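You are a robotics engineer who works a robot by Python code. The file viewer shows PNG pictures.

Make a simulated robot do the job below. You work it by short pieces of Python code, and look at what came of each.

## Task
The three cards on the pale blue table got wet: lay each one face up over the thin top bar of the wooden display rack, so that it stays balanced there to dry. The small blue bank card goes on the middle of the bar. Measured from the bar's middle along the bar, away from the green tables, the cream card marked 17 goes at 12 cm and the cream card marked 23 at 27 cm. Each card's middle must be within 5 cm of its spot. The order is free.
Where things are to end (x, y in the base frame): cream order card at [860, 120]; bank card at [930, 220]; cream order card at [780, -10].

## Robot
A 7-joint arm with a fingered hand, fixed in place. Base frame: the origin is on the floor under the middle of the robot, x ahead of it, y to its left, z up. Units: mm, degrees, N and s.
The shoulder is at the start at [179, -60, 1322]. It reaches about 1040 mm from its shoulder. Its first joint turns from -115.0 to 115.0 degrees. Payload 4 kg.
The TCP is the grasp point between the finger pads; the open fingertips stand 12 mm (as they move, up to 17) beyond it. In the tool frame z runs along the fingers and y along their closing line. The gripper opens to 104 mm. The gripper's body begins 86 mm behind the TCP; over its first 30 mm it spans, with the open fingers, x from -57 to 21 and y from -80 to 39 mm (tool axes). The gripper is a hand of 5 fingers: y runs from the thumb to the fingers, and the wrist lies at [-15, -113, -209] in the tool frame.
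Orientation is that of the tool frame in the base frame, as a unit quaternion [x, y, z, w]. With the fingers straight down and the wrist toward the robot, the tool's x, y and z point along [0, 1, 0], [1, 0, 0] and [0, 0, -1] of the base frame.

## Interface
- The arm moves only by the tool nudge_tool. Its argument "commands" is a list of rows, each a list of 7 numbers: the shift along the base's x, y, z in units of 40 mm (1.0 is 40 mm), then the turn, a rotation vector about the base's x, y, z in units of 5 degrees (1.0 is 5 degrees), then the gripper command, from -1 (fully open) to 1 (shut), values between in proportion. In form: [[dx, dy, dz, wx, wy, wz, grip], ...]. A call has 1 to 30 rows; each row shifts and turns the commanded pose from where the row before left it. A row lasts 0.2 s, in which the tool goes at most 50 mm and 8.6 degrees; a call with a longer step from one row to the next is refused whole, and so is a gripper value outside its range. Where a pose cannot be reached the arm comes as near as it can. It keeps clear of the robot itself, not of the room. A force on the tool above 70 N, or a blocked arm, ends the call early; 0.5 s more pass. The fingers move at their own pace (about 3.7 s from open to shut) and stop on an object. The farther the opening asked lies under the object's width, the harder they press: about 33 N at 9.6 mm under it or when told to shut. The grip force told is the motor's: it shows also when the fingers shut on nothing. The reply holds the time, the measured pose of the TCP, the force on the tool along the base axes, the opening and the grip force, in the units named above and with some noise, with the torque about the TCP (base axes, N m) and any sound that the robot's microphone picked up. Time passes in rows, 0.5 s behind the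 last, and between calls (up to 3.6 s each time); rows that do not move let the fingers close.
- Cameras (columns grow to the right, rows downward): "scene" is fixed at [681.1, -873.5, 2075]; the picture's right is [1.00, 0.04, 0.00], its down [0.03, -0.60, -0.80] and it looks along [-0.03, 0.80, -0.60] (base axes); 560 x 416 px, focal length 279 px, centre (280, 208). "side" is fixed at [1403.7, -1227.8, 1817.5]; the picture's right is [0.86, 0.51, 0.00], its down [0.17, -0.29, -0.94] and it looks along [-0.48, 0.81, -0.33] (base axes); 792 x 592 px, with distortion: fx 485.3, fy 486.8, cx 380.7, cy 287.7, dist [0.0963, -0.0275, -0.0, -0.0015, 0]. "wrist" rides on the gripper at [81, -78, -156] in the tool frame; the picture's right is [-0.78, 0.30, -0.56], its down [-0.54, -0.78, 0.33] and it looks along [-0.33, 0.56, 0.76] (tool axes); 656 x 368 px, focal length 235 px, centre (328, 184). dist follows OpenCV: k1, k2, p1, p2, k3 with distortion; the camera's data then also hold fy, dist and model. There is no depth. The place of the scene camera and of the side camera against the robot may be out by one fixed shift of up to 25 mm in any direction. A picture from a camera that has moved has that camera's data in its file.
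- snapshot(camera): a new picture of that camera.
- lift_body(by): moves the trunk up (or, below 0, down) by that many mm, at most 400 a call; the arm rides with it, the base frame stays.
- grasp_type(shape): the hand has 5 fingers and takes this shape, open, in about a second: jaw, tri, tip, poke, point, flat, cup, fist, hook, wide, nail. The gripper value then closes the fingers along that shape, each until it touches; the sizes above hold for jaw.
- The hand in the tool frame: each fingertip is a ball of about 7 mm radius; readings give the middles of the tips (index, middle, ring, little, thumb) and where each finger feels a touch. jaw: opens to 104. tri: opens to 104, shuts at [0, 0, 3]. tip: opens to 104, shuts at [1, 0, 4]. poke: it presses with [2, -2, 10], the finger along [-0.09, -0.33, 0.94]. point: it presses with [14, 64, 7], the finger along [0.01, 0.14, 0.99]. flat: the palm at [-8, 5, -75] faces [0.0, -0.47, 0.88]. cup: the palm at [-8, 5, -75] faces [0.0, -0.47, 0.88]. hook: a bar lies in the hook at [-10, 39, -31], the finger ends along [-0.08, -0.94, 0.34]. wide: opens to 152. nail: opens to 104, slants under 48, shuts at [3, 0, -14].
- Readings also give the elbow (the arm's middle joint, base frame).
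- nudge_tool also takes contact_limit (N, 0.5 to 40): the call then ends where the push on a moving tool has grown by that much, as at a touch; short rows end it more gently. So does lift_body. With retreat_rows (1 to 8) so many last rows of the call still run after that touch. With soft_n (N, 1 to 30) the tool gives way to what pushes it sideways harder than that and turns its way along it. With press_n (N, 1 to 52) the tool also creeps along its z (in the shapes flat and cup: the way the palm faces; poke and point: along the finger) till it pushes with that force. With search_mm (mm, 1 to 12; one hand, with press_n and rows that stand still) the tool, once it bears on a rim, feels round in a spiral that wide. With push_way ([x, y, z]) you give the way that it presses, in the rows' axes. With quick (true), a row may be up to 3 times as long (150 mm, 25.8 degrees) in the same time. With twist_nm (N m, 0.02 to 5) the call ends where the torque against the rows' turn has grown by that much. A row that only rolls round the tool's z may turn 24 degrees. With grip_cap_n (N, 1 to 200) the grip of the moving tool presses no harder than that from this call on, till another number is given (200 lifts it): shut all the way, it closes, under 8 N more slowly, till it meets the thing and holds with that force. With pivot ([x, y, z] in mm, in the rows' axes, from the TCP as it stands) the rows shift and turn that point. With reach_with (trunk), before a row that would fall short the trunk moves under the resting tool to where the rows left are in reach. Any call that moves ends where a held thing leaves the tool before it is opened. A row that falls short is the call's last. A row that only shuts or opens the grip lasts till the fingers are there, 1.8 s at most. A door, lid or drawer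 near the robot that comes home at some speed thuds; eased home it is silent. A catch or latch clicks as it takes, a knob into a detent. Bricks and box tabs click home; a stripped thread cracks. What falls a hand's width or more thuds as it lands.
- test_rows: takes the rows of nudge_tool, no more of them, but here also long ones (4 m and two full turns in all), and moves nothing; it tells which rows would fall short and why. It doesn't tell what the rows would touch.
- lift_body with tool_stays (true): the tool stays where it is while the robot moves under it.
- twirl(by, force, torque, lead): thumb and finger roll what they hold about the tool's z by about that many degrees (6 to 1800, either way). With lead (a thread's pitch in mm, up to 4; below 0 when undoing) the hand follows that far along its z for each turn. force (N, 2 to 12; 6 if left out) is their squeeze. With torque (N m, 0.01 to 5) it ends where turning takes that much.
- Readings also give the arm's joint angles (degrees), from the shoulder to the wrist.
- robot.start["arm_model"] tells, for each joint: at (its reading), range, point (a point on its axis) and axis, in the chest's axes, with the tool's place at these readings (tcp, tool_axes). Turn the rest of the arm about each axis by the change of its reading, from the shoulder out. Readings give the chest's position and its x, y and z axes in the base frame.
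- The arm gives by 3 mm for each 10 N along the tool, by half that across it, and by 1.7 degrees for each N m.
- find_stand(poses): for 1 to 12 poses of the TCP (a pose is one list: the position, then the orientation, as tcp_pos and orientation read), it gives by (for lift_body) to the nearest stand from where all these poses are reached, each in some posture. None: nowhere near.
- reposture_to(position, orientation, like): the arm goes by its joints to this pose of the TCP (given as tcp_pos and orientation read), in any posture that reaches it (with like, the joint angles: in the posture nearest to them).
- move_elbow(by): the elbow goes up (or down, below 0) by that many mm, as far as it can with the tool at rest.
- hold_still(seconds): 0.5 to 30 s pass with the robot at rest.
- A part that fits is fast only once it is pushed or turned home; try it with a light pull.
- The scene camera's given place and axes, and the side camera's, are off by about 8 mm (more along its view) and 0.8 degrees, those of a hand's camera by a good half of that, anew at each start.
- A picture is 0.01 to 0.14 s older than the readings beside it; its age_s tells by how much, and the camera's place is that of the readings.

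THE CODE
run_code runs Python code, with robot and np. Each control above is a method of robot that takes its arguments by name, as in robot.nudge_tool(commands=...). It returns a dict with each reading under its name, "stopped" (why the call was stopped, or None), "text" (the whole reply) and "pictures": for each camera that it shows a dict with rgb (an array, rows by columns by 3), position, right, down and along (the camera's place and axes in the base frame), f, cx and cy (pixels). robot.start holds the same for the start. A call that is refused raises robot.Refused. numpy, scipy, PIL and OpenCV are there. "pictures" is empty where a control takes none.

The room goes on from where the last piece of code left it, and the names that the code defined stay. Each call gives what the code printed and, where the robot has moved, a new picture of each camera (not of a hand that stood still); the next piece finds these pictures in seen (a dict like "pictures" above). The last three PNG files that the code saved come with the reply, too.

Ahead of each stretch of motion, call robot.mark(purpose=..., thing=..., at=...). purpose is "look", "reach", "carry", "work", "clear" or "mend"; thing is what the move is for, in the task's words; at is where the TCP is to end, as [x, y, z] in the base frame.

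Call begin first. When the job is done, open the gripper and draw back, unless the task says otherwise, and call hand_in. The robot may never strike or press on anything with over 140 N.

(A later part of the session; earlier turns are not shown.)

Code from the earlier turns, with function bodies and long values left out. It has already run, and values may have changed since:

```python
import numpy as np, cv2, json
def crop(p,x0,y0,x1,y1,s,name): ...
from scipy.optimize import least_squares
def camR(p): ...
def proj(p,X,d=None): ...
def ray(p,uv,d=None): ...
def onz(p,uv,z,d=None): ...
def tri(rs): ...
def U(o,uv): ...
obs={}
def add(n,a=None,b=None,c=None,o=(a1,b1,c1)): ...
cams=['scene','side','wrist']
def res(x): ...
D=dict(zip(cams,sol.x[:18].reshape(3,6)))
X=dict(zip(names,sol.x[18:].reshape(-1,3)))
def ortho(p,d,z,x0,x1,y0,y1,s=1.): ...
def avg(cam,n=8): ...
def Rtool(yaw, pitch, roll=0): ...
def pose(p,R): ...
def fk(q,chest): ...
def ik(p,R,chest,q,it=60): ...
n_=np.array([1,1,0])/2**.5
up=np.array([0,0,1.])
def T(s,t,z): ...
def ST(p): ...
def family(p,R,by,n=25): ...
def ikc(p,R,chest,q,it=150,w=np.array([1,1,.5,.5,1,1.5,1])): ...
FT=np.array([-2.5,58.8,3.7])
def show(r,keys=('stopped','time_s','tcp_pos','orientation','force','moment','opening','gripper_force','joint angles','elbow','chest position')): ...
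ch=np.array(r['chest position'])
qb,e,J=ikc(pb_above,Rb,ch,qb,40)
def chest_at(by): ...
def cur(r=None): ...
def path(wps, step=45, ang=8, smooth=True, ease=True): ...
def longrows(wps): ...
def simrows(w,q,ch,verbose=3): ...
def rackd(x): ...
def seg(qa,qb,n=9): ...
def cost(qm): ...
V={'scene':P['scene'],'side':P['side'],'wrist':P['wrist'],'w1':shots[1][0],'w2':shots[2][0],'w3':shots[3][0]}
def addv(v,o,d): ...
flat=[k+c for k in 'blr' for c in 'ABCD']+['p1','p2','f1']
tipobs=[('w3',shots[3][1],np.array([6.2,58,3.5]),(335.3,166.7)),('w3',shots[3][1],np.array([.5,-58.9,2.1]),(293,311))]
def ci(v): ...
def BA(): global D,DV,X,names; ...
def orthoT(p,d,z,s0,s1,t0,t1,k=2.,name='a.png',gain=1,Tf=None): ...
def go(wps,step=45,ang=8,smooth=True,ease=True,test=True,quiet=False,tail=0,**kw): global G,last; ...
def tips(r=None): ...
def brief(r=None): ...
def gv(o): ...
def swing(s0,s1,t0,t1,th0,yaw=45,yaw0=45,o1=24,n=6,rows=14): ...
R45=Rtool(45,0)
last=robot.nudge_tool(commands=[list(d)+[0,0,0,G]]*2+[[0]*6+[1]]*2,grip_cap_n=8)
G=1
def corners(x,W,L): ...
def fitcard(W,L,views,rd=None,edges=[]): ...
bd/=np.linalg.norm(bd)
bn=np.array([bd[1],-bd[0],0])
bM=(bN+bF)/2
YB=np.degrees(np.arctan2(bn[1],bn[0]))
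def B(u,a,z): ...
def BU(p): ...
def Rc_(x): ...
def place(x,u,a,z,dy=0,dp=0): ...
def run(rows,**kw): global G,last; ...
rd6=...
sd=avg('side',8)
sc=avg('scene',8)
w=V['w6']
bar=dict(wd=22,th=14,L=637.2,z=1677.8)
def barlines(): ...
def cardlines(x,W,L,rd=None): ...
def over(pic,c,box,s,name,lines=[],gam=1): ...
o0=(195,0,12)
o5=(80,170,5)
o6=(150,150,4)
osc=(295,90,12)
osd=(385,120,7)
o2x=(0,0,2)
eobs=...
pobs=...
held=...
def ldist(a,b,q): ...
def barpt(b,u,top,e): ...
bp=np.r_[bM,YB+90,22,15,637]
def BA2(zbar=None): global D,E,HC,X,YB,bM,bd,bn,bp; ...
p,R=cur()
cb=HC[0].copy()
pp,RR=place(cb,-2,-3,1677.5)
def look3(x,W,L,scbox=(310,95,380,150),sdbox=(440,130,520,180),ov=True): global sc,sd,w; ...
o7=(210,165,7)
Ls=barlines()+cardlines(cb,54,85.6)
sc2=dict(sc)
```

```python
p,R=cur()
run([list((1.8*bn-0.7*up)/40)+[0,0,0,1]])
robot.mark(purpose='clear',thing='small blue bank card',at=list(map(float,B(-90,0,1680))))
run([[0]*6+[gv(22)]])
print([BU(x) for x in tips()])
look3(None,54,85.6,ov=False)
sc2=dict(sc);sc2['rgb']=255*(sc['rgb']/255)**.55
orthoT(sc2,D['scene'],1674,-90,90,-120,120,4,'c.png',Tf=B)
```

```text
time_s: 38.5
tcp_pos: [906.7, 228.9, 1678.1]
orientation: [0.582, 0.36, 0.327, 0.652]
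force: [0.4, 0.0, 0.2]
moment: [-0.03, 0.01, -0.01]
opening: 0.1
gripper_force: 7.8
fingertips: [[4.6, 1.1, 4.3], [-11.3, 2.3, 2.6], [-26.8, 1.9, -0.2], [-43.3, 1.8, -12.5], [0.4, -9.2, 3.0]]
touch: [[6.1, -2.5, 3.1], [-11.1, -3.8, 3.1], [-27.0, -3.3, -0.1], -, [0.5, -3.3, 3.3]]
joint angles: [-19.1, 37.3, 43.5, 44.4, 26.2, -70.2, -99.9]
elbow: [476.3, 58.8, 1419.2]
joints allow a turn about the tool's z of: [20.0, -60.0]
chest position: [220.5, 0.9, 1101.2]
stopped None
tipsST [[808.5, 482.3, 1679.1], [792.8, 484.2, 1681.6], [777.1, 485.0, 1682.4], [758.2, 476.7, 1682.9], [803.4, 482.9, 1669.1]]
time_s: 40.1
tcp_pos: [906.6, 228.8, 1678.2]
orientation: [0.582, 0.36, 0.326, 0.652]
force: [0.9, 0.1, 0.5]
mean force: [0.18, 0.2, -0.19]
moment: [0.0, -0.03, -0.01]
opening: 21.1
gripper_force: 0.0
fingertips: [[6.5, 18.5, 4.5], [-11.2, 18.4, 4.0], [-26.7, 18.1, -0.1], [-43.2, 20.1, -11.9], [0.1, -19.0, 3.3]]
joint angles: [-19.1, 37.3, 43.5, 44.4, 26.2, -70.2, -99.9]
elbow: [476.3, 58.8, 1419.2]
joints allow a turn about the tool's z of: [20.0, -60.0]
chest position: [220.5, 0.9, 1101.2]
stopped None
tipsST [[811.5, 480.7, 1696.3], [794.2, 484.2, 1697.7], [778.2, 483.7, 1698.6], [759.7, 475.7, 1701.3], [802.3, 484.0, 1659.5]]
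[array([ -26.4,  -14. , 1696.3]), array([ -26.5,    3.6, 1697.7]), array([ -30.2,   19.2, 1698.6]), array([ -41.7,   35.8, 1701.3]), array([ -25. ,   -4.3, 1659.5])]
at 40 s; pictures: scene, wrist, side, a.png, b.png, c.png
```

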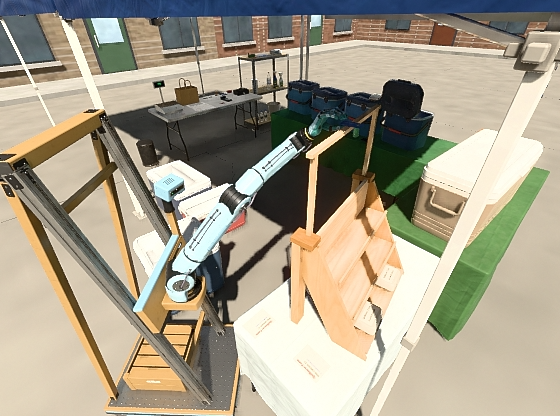

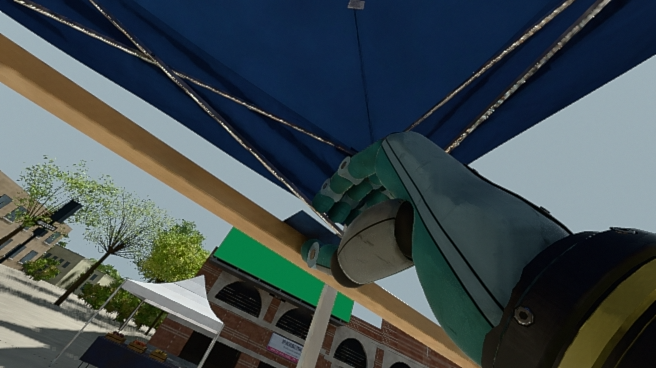

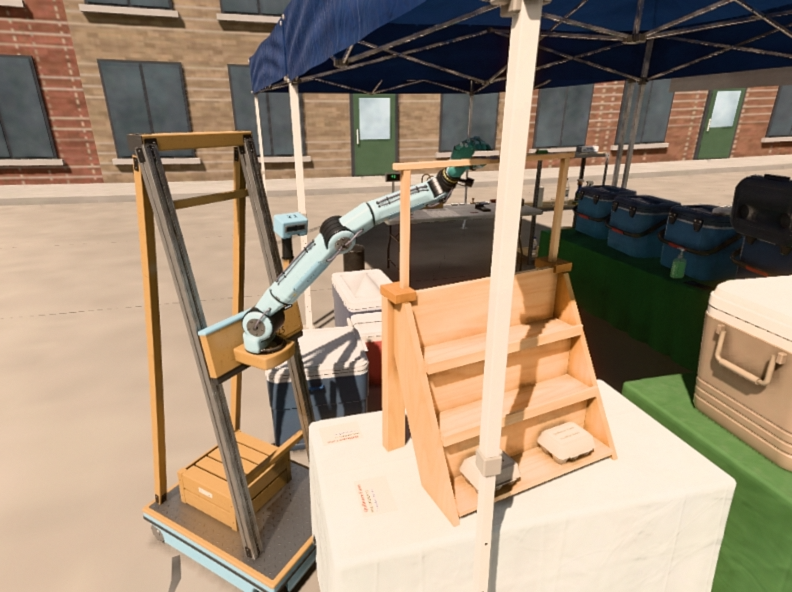

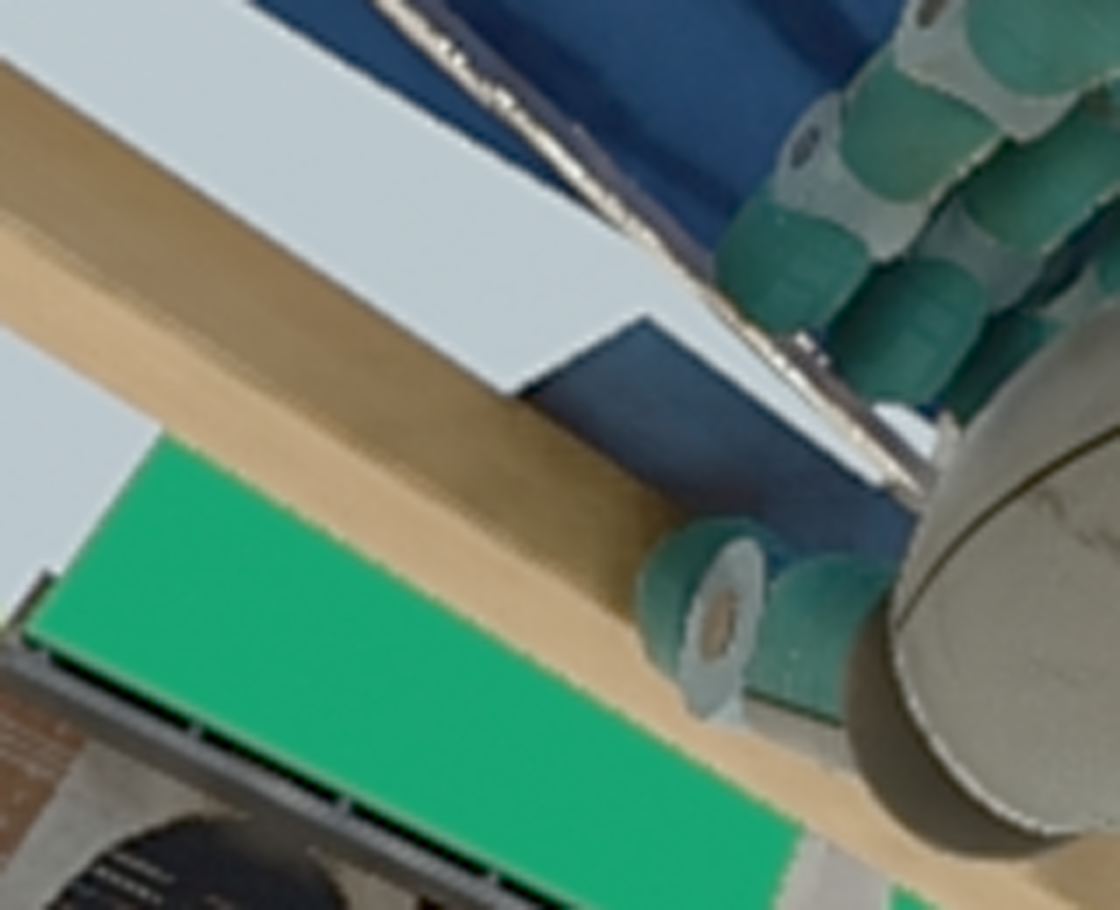

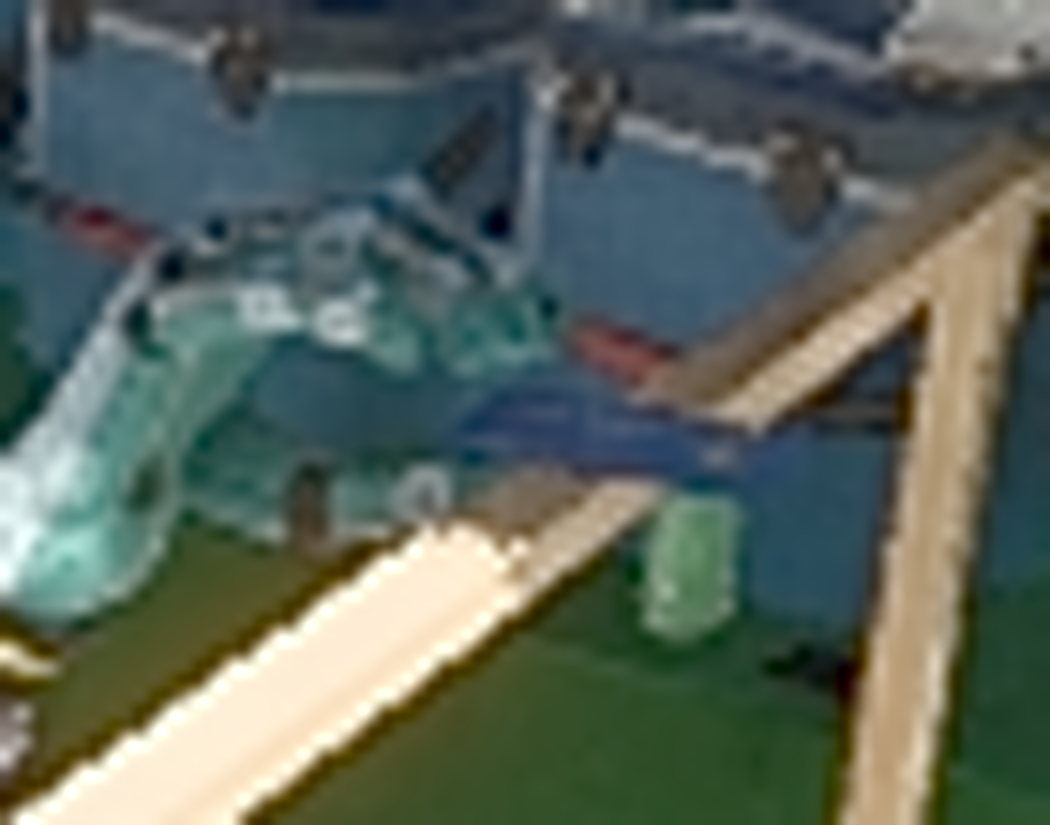

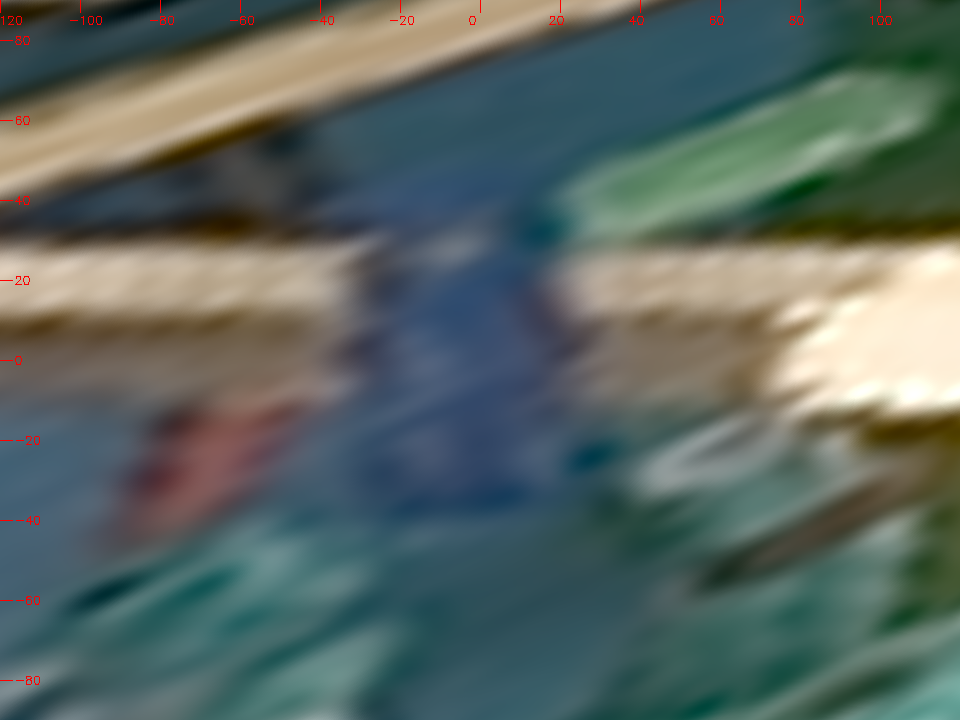

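```python
print([BU(onz(w,U(o7,uv),1674,D['wrist'])) for uv in [(646,314),(510,395),(885,488)]])
p,R=cur()
RL=Rtool(45,60)
wl=[(p-50*bn,R,gv(24),2),(B(-95,120,1705),Rtool(YB,0),gv(35)),(B(-90,280,1715),Rtool(-30,0),gv(55)),(np.array([665,-260,1680.]),Rtool(-22,3),gv(85)),(np.array([640,-420,1420.]),Rtool(0,12),-1),(np.array([580,-380,1080.]),Rtool(28,35),-1),
 (T(255,500,860)-Rtool(43,54)@FT,Rtool(43,54),-1),(T(318,430,785)-RL@FT,RL,-1,3),(T(328,426,760)-RL@FT,RL,-1,1.5)]
ext=[(T(328,426,747)-RL@FT,RL,-1),(T(258,426,747)-RL@FT,RL,-1),(T(228,427,743),R45,-1)]
print(robot.test_rows(commands=longrows([(p,R,G)]+wl+ext))['text'])
print(ikc(T(318,430,785)-RL@FT,RL,ch,qb))
```

```text
[array([ -42.1,  -29.9, 1674. ]), array([ -11.1,  -31.1, 1674. ]), array([ -40.9,    3. , 1674. ])]
would fall short: row 4, 5, 6, 7, 8, 9, 10, 11, 12 (row 4: joint 2 at its end (1 is at the shoulder); short by 187.0 mm and 5.0 degrees; another posture of the arm reaches the last pose; with reach_with the robot looks for a place from which the rows are in reach)
fingertips at the last pose, as now bent (base frame): [[461.0, -133.0, 761.0], [473.0, -145.0, 761.0], [482.0, -159.0, 761.0], [484.0, -179.0, 764.0], [465.0, -137.0, 724.0]]
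(array([ 61.4,  67.8,   3.8, 142.8, -88.6, -59.8, -33.5]), np.float64(0.0), array([[ 219.6,  -58.2, 1003.3],
       [ 219.5,  -58.2, 1103.3],
       [ 275.8, -161.5, 1151.5],
       [ 417. , -414.6, 1227. ],
       [ 410.2, -387.9, 1103.2],
       [ 356.9, -268.8,  883.3],
       [ 402.4, -223.3,  855.9]]))
at 40 s; pictures: scene, wrist, side
```

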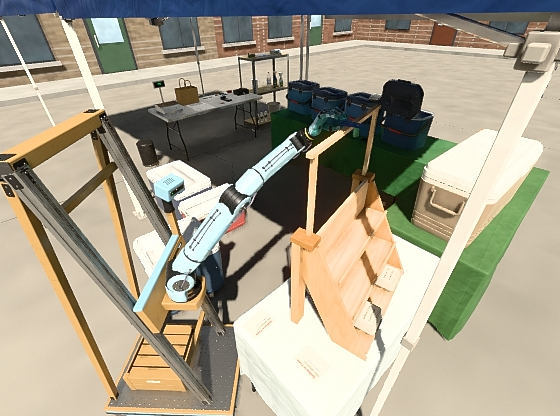

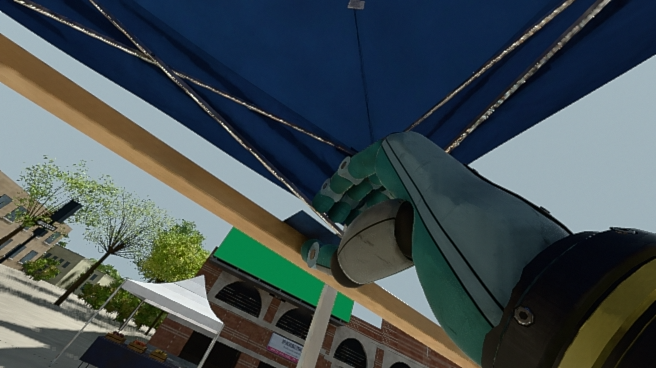

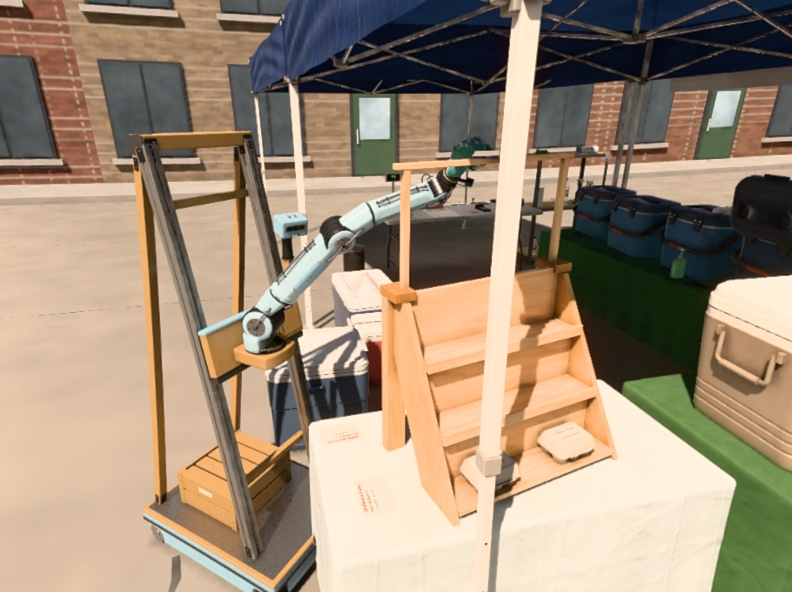

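```python
wl=[(p-40*bn,R,gv(22),2),(B(-70,120,1715),Rtool(YB,0),gv(22)),(B(-55,280,1740),Rtool(-32,0),gv(22)),(np.array([695,-260,1710.]),Rtool(-24,2),gv(50)),(np.array([655,-420,1440.]),Rtool(0,10),gv(90)),(np.array([590,-390,1080.]),Rtool(28,33),-1),
 (T(255,500,860)-Rtool(43,54)@FT,Rtool(43,54),-1),(T(318,430,785)-RL@FT,RL,-1,3),(T(328,426,757)-RL@FT,RL,-1,1.5)]
t=robot.test_rows(commands=longrows([(p,R,G)]+wl+ext))['text'];print(t)
if t.startswith('every'):
    rows=path([(p,R,G)]+wl);print(len(rows))
    k=len(rows)-30
    robot.mark(purpose='clear',thing='small blue bank card',at=list(map(float,p+40*np.sum(np.array(rows)[:k,:3],0))))
    if run(rows[:k]):
        robot.mark(purpose='reach',thing='cream card marked 17',at=list(map(float,T(328,426,747)-RL@FT)))
        run(rows[k:])
```

```text
every row is in reach
fingertips at the last pose, as now bent (base frame): [[461.0, -133.0, 761.0], [473.0, -145.0, 761.0], [482.0, -159.0, 761.0], [484.0, -179.0, 764.0], [465.0, -137.0, 724.0]]
47
time_s: 44.8
tcp_pos: [692.9, -271.7, 1706.6]
orientation: [0.6, 0.401, 0.383, 0.577]
force: [0.0, -0.2, 0.5]
moment: [-0.02, 0.02, 0.05]
opening: 49.8
gripper_force: 0.1
fingertips: [[6.0, 32.9, 4.5], [-10.7, 32.7, 4.3], [-27.8, 33.9, 0.8], [-43.5, 35.5, -11.5], [0.8, -33.4, 3.3]]
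joint angles: [7.0, -15.0, -15.1, 98.1, -2.9, -28.3, -1.4]
elbow: [148.0, -62.5, 1520.5]
joints allow a turn about the tool's z of: [290.0, -330.0]
chest position: [221.1, -0.5, 1101.1]
stopped None
tipsST [[305.7, 685.2, 1739.3], [290.2, 691.3, 1739.1], [273.1, 694.6, 1740.5], [253.9, 689.3, 1742.7], [299.2, 683.6, 1673.1]]
time_s: 52.0
tcp_pos: [493.0, -102.8, 729.7]
orientation: [0.37, 0.892, 0.24, 0.099]
force: [-1.2, -0.9, -0.6]
moment: [-0.01, 0.0, 0.0]
opening: 100.9
gripper_force: 0.0
fingertips: [[6.2, 57.4, 2.3], [-11.0, 59.2, 3.9], [-28.6, 60.4, -0.2], [-42.6, 56.8, -18.5], [-1.0, -60.0, 2.0]]
joint angles: [48.1, 72.9, -5.0, 141.0, -83.3, -72.7, -36.0]
elbow: [498.4, -373.1, 1186.2]
joints allow a turn about the tool's z of: [20.0, -160.0]
chest position: [221.2, -1.0, 1101.5]
stopped None
tipsST [[326.7, 415.2, 756.5], [329.1, 432.4, 756.0], [328.0, 450.0, 760.1], [315.7, 464.0, 774.1], [225.0, 422.2, 697.9]]
at 52 s; pictures: scene, wrist, side
```

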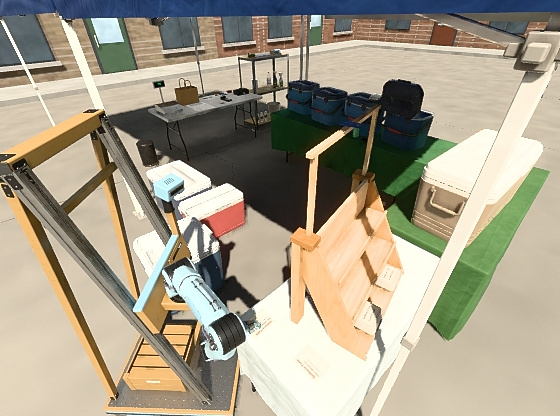

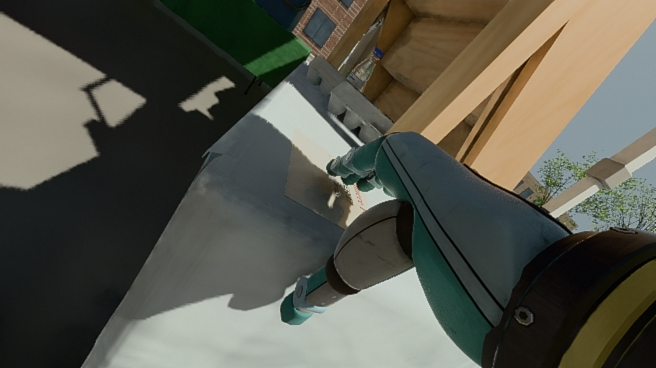

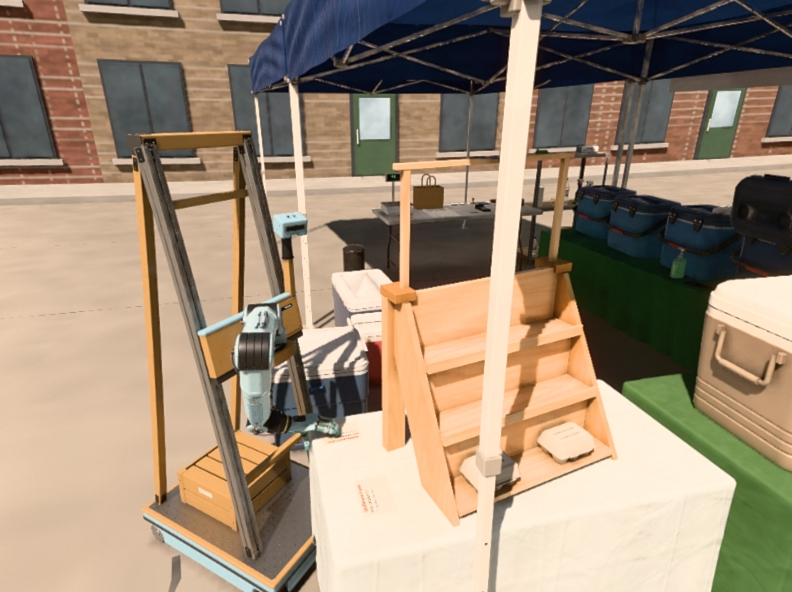

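```python
go([(T(328,425.5,745)-RL@FT,RL,-1)],step=3,ease=False,contact_limit=2.5)
p,R=cur()
robot.mark(purpose='work',thing='cream card marked 17',at=list(map(float,p-69*n_)))
go([(p-69*n_,R,-1)],step=8,press_n=3.5,push_way=[0,0,-1])
w=avg('wrist',3);orthoT(w,D['wrist'],740.4,170,420,320,540,3.5,'a.png',gain=1.5)
sd=avg('side',3);orthoT(sd,D['side'],740.4,170,420,320,540,3.5,'b.png',gain=3)
sc=avg('scene',4);over(sc,'scene',(295,90,395,170),10,'c.png',[],.6)
```

```text
4 rows
time_s: 53.2
tcp_pos: [495.1, -104.7, 722.3]
orientation: [0.37, 0.892, 0.24, 0.099]
force: [-0.2, -0.4, 1.2]
moment: [0.09, -0.07, 0.03]
opening: 101.0
gripper_force: 0.1
fingertips: [[6.2, 57.4, 2.3], [-11.0, 59.2, 3.9], [-28.6, 60.4, -0.2], [-42.6, 56.8, -18.5], [-1.0, -60.0, 2.0]]
touch: [[6.2, 54.4, 8.8], [-12.0, 55.6, 10.0], -, -, -]
joint angles: [48.2, 74.3, -4.9, 139.6, -83.2, -72.7, -35.9]
elbow: [494.0, -372.2, 1178.4]
joints allow a turn about the tool's z of: [30.0, -170.0]
chest position: [221.2, -1.0, 1101.6]
stopped None
tipsST [[326.9, 418.0, 749.1], [329.2, 435.2, 748.6], [328.2, 452.8, 752.7], [315.9, 466.8, 766.7], [225.1, 425.1, 690.5]]
9 rows
time_s: 55.7
tcp_pos: [445.8, -153.0, 719.0]
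orientation: [0.369, 0.892, 0.243, 0.099]
force: [0.0, 0.9, 2.6]
moment: [0.06, -0.13, 0.0]
opening: 104.1
gripper_force: 0.0
fingertips: [[6.1, 58.9, 3.3], [-10.8, 61.2, 3.6], [-28.6, 60.4, -0.2], [-42.6, 56.8, -18.5], [-1.0, -60.0, 2.0]]
touch: [[6.0, 56.3, 8.0], [-9.9, 58.2, 8.2], -, -, -]
joint angles: [54.0, 74.6, -12.6, 137.0, -94.3, -74.8, -34.4]
elbow: [458.4, -405.2, 1177.1]
joints allow a turn about the tool's z of: [40.0, -150.0]
chest position: [220.0, -1.3, 1102.2]
stopped None
tipsST [[259.5, 417.3, 746.0], [261.7, 434.2, 746.8], [259.1, 452.0, 749.7], [246.7, 466.1, 763.6], [156.3, 424.4, 686.9]]
at 56 s; pictures: scene, wrist, side, a.png, b.png, c.png
```

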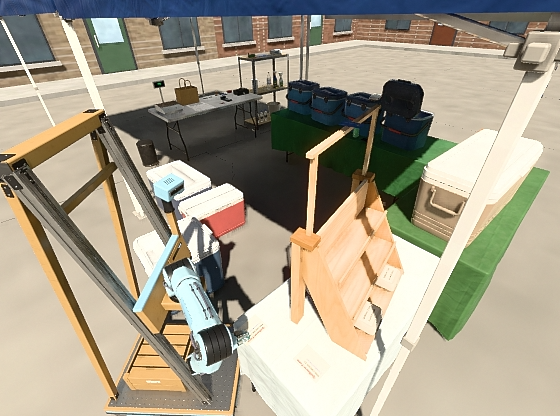

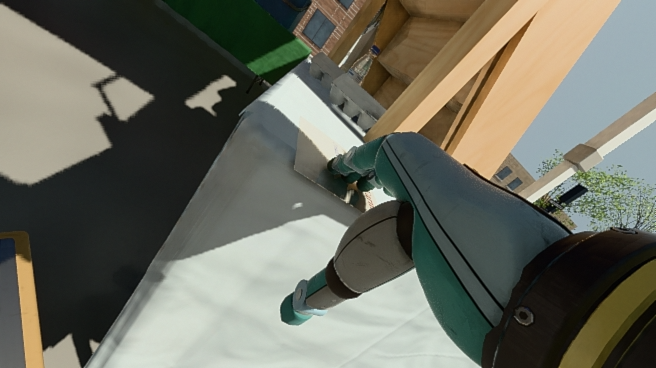

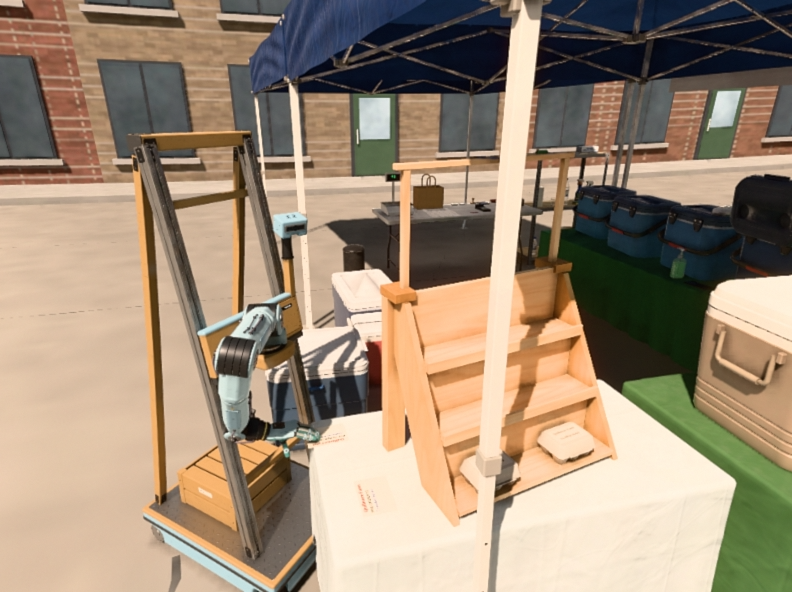

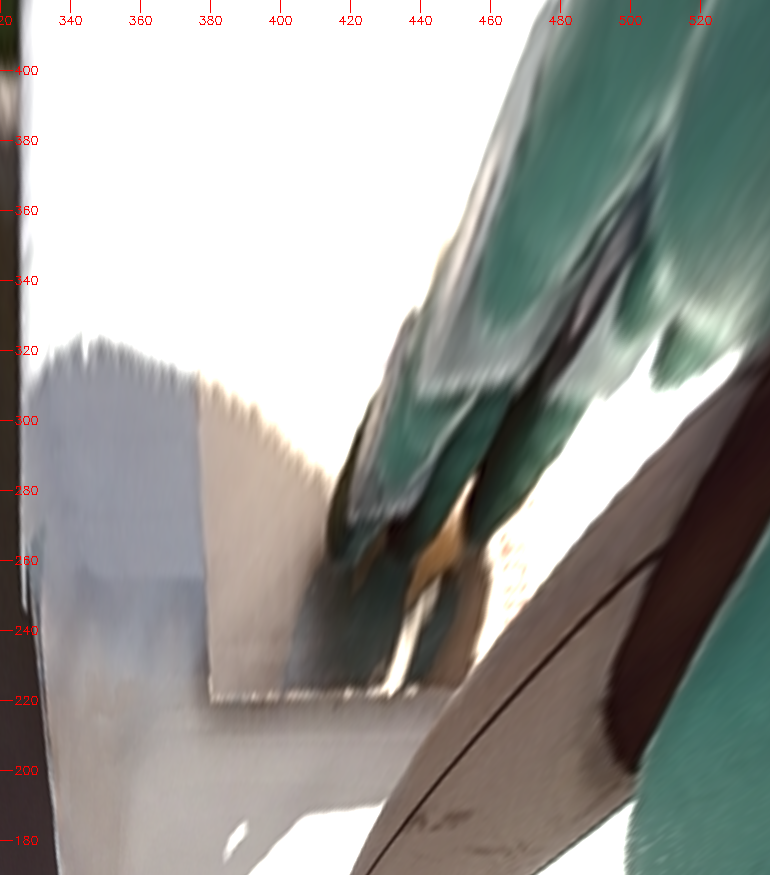

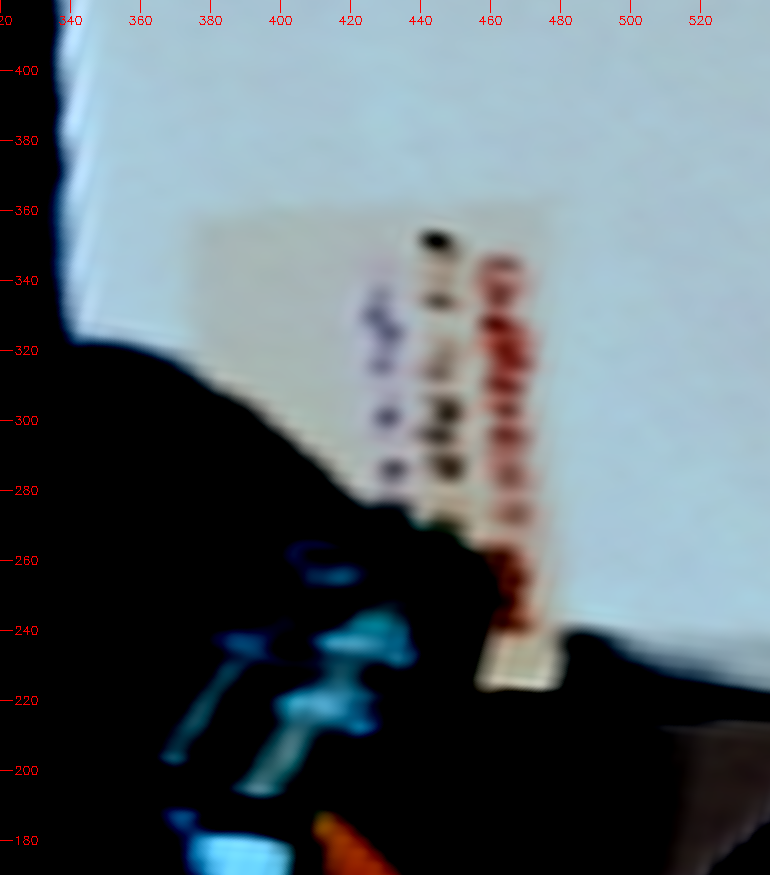

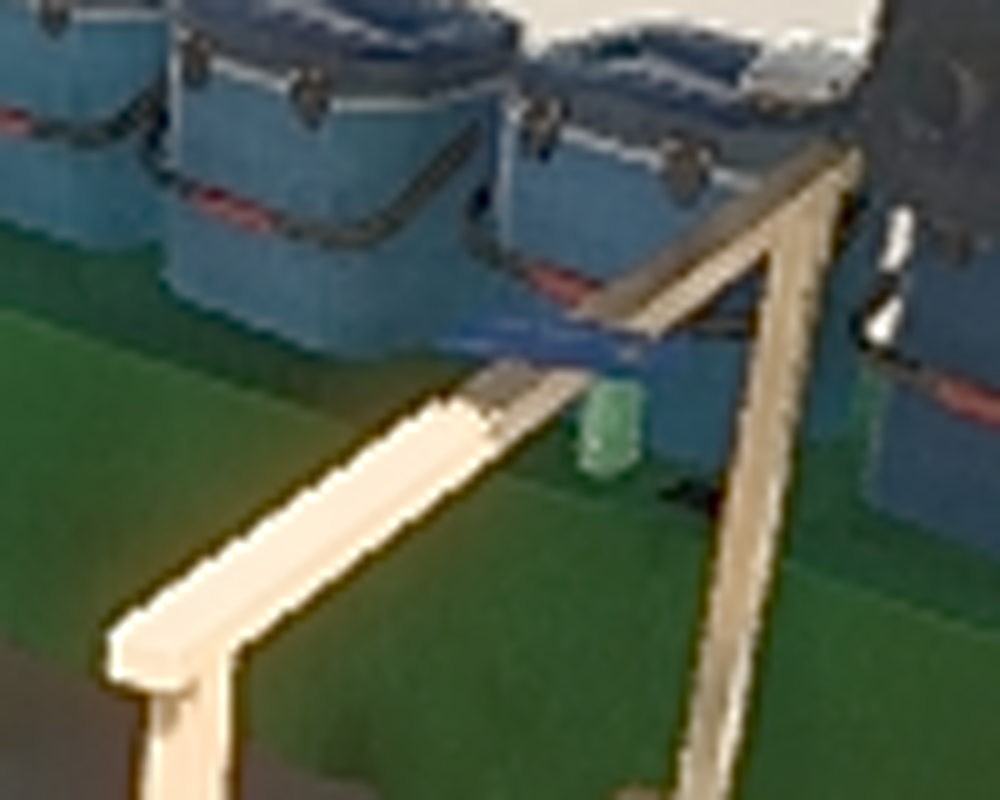

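```python
p,R=cur()
robot.mark(purpose='work',thing='cream card marked 17',at=list(map(float,p-10*n_)))
go([(p-10*n_,R,-1)],step=2.5,ease=False,press_n=6,push_way=[0,0,-1])
w=avg('wrist',3);orthoT(w,D['wrist'],740.4,170,420,320,540,3.5,'a.png',gain=1.5)
sd=avg('side',3);orthoT(sd,D['side'],740.4,170,420,320,540,3.5,'b.png',gain=3)
```

```text
4 rows
time_s: 57.1
tcp_pos: [437.9, -160.4, 718.2]
orientation: [0.37, 0.891, 0.243, 0.1]
force: [1.3, -0.2, 5.9]
moment: [0.18, -0.21, -0.04]
opening: 104.1
gripper_force: 0.1
fingertips: [[6.1, 58.9, 3.3], [-10.5, 60.1, 4.2], [-28.6, 60.4, -0.2], [-42.6, 56.8, -18.5], [-1.0, -60.0, 2.0]]
touch: [[6.2, 55.8, 7.8], [-11.3, 57.8, 9.1], -, -, -]
joint angles: [54.9, 74.8, -13.7, 136.4, -96.0, -75.4, -34.1]
elbow: [457.6, -407.1, 1172.8]
joints allow a turn about the tool's z of: [40.0, -150.0]
chest position: [220.0, -1.3, 1102.2]
stopped None
tipsST [[248.7, 417.1, 745.2], [250.1, 433.7, 745.0], [248.1, 451.8, 749.0], [235.7, 465.8, 762.9], [145.5, 423.9, 686.0]]
at 57 s; pictures: scene, wrist, side, a.png, b.png
```

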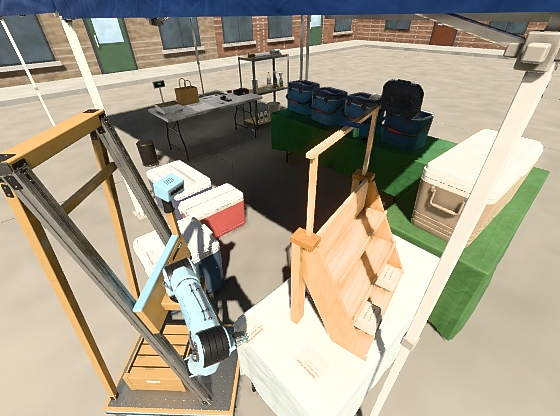

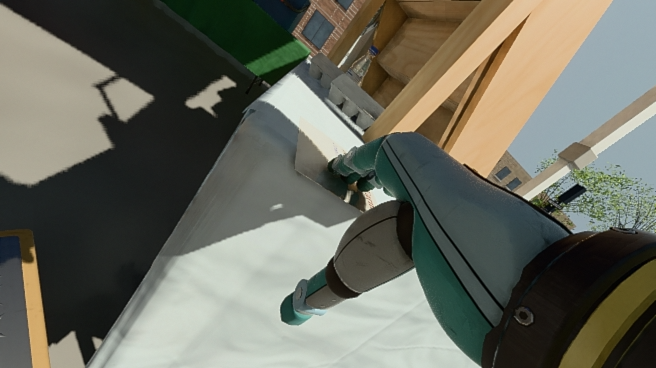

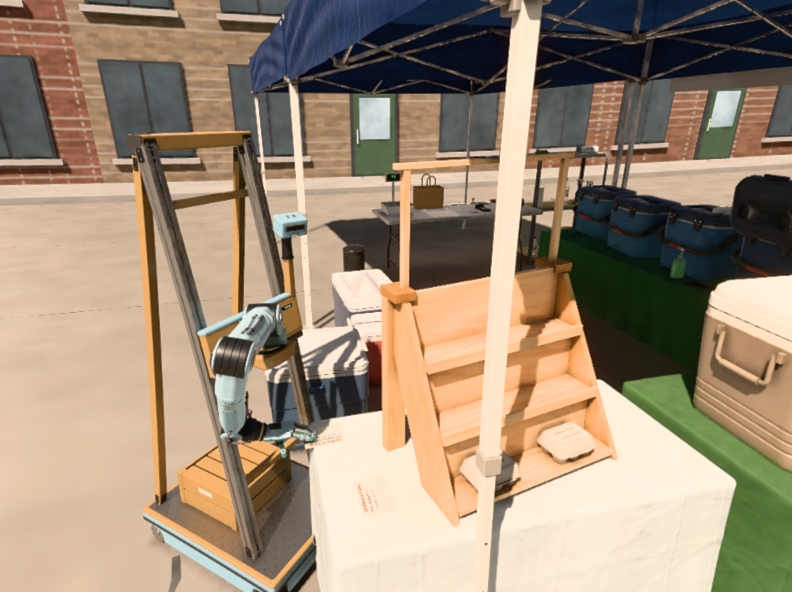

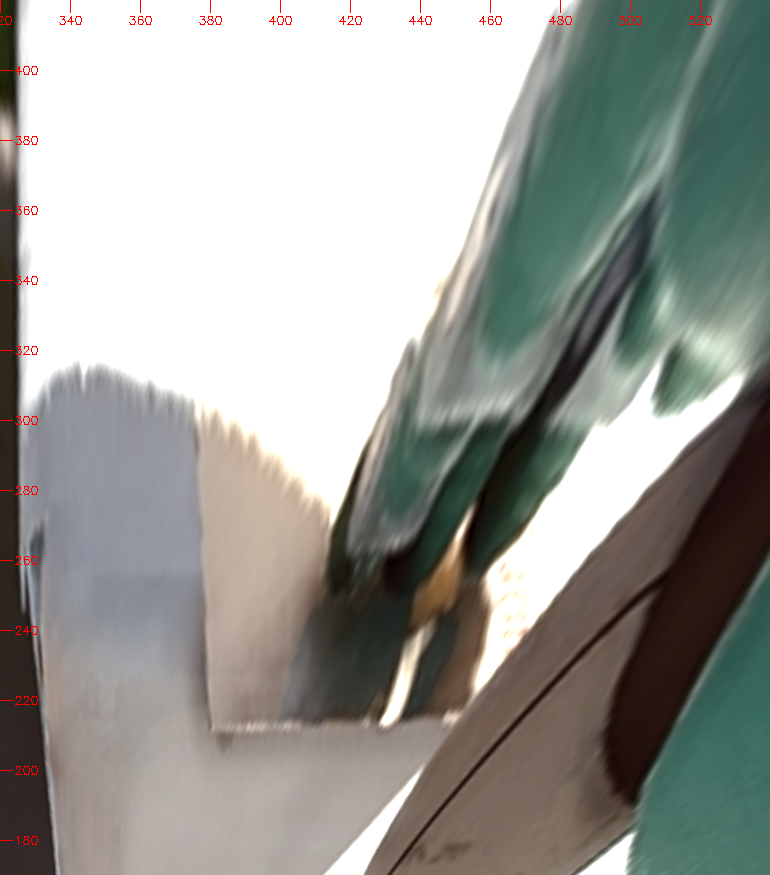

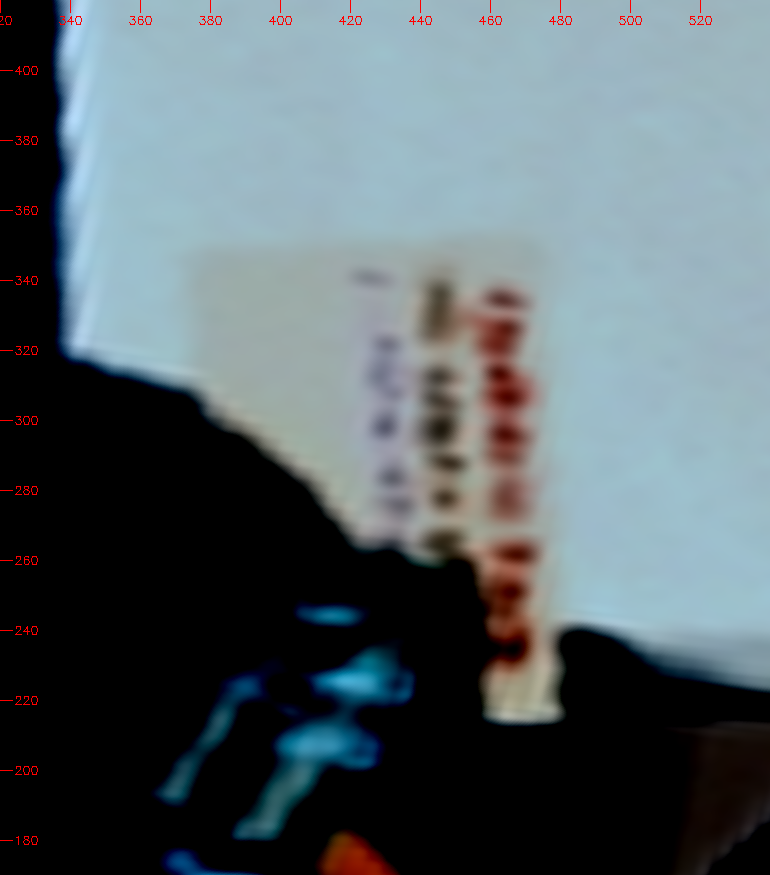

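```python
def swing(s0,s1,t0,t1,th0,yaw=45,yaw0=45,o1=24,n=6,rows=14):
    w=[]
    R=Rtool(yaw0,th0);w.append((T(s0,t0,760)-R@FT,R,-1,1.2))
    for f in np.linspace(1/n,1,n):
        o=104+(o1-104)*f;R=Rtool(yaw0+(yaw-yaw0)*f,th0*(1-f));ft=np.array([-2.5,o/2+7,5])
        z=760+(742.5+o1/2+7-760)*f+10*np.sin(np.pi*f)
        w.append((T(s0+(s1-s0)*min(1,f*1.2),t0+(t1-t0)*f,z)-R@ft,R,gv(o),rows/n))
    return w
robot.mark(purpose='reach',thing='cream card marked 17',at=list(map(float,T(228,426,742.5))))
go(swing(249.5,233,425.4,428.5,60))
w=avg('wrist',3);crop(w,200,130,420,300,5,'a.png')
if last['stopped'] is None and 'touch' not in last:
    last=robot.nudge_tool(commands=[[0]*6+[1]]*2,grip_cap_n=8);G=1;brief()
    w=avg('wrist',3);crop(w,200,130,420,300,5,'b.png')
    sd=avg('side',3);crop(sd,260,400,370,490,10,'c.png')
```

```text
16 rows
time_s: 61.0
tcp_pos: [462.1, -140.3, 741.2]
orientation: [0.271, 0.657, 0.649, 0.27]
force: [0.1, 0.3, 0.3]
moment: [0.01, -0.01, 0.01]
opening: 24.8
gripper_force: 0.0
fingertips: [[6.1, 17.3, 4.0], [-11.3, 19.7, 4.0], [-27.4, 19.2, 0.8], [-42.9, 21.8, -12.0], [0.9, -18.6, 3.1]]
joint angles: [79.2, 102.3, 8.0, 107.4, -132.3, -101.4, -20.1]
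elbow: [301.2, -454.6, 972.8]
joints allow a turn about the tool's z of: [200.0, -170.0]
chest position: [219.9, -1.4, 1102.3]
stopped None
tipsST [[231.7, 419.8, 758.4], [231.8, 437.2, 760.9], [228.6, 453.3, 760.5], [215.8, 468.8, 763.3], [230.4, 425.1, 722.6]]
time_s: 62.8
tcp_pos: [462.0, -140.5, 741.4]
orientation: [0.27, 0.656, 0.65, 0.271]
force: [-0.6, 0.1, 1.2]
mean force: [-0.03, -0.11, 0.3]
moment: [-0.02, -0.06, -0.01]
opening: 0.0
gripper_force: 7.3
fingertips: [[6.3, 5.4, 4.1], [-12.0, 4.9, 4.0], [-28.7, 4.1, 0.5], [-41.9, 2.3, -11.7], [0.3, -7.0, 4.1]]
touch: [[6.2, 0.6, 4.1], [-11.4, -0.6, 4.9], [-27.8, -2.5, 1.8], -, [-0.8, -0.8, 1.9]]
joint angles: [79.2, 102.3, 8.1, 107.4, -132.3, -101.4, -20.2]
elbow: [298.9, -458.7, 971.9]
joints allow a turn about the tool's z of: [200.0, -170.0]
chest position: [219.9, -1.4, 1102.3]
stopped None
tipsST [[231.5, 419.7, 746.7], [231.4, 438.0, 746.3], [227.9, 454.7, 745.6], [215.7, 467.9, 744.0], [231.4, 425.8, 734.4]]
at 63 s; pictures: scene, wrist, side, a.png, b.png, c.png
```

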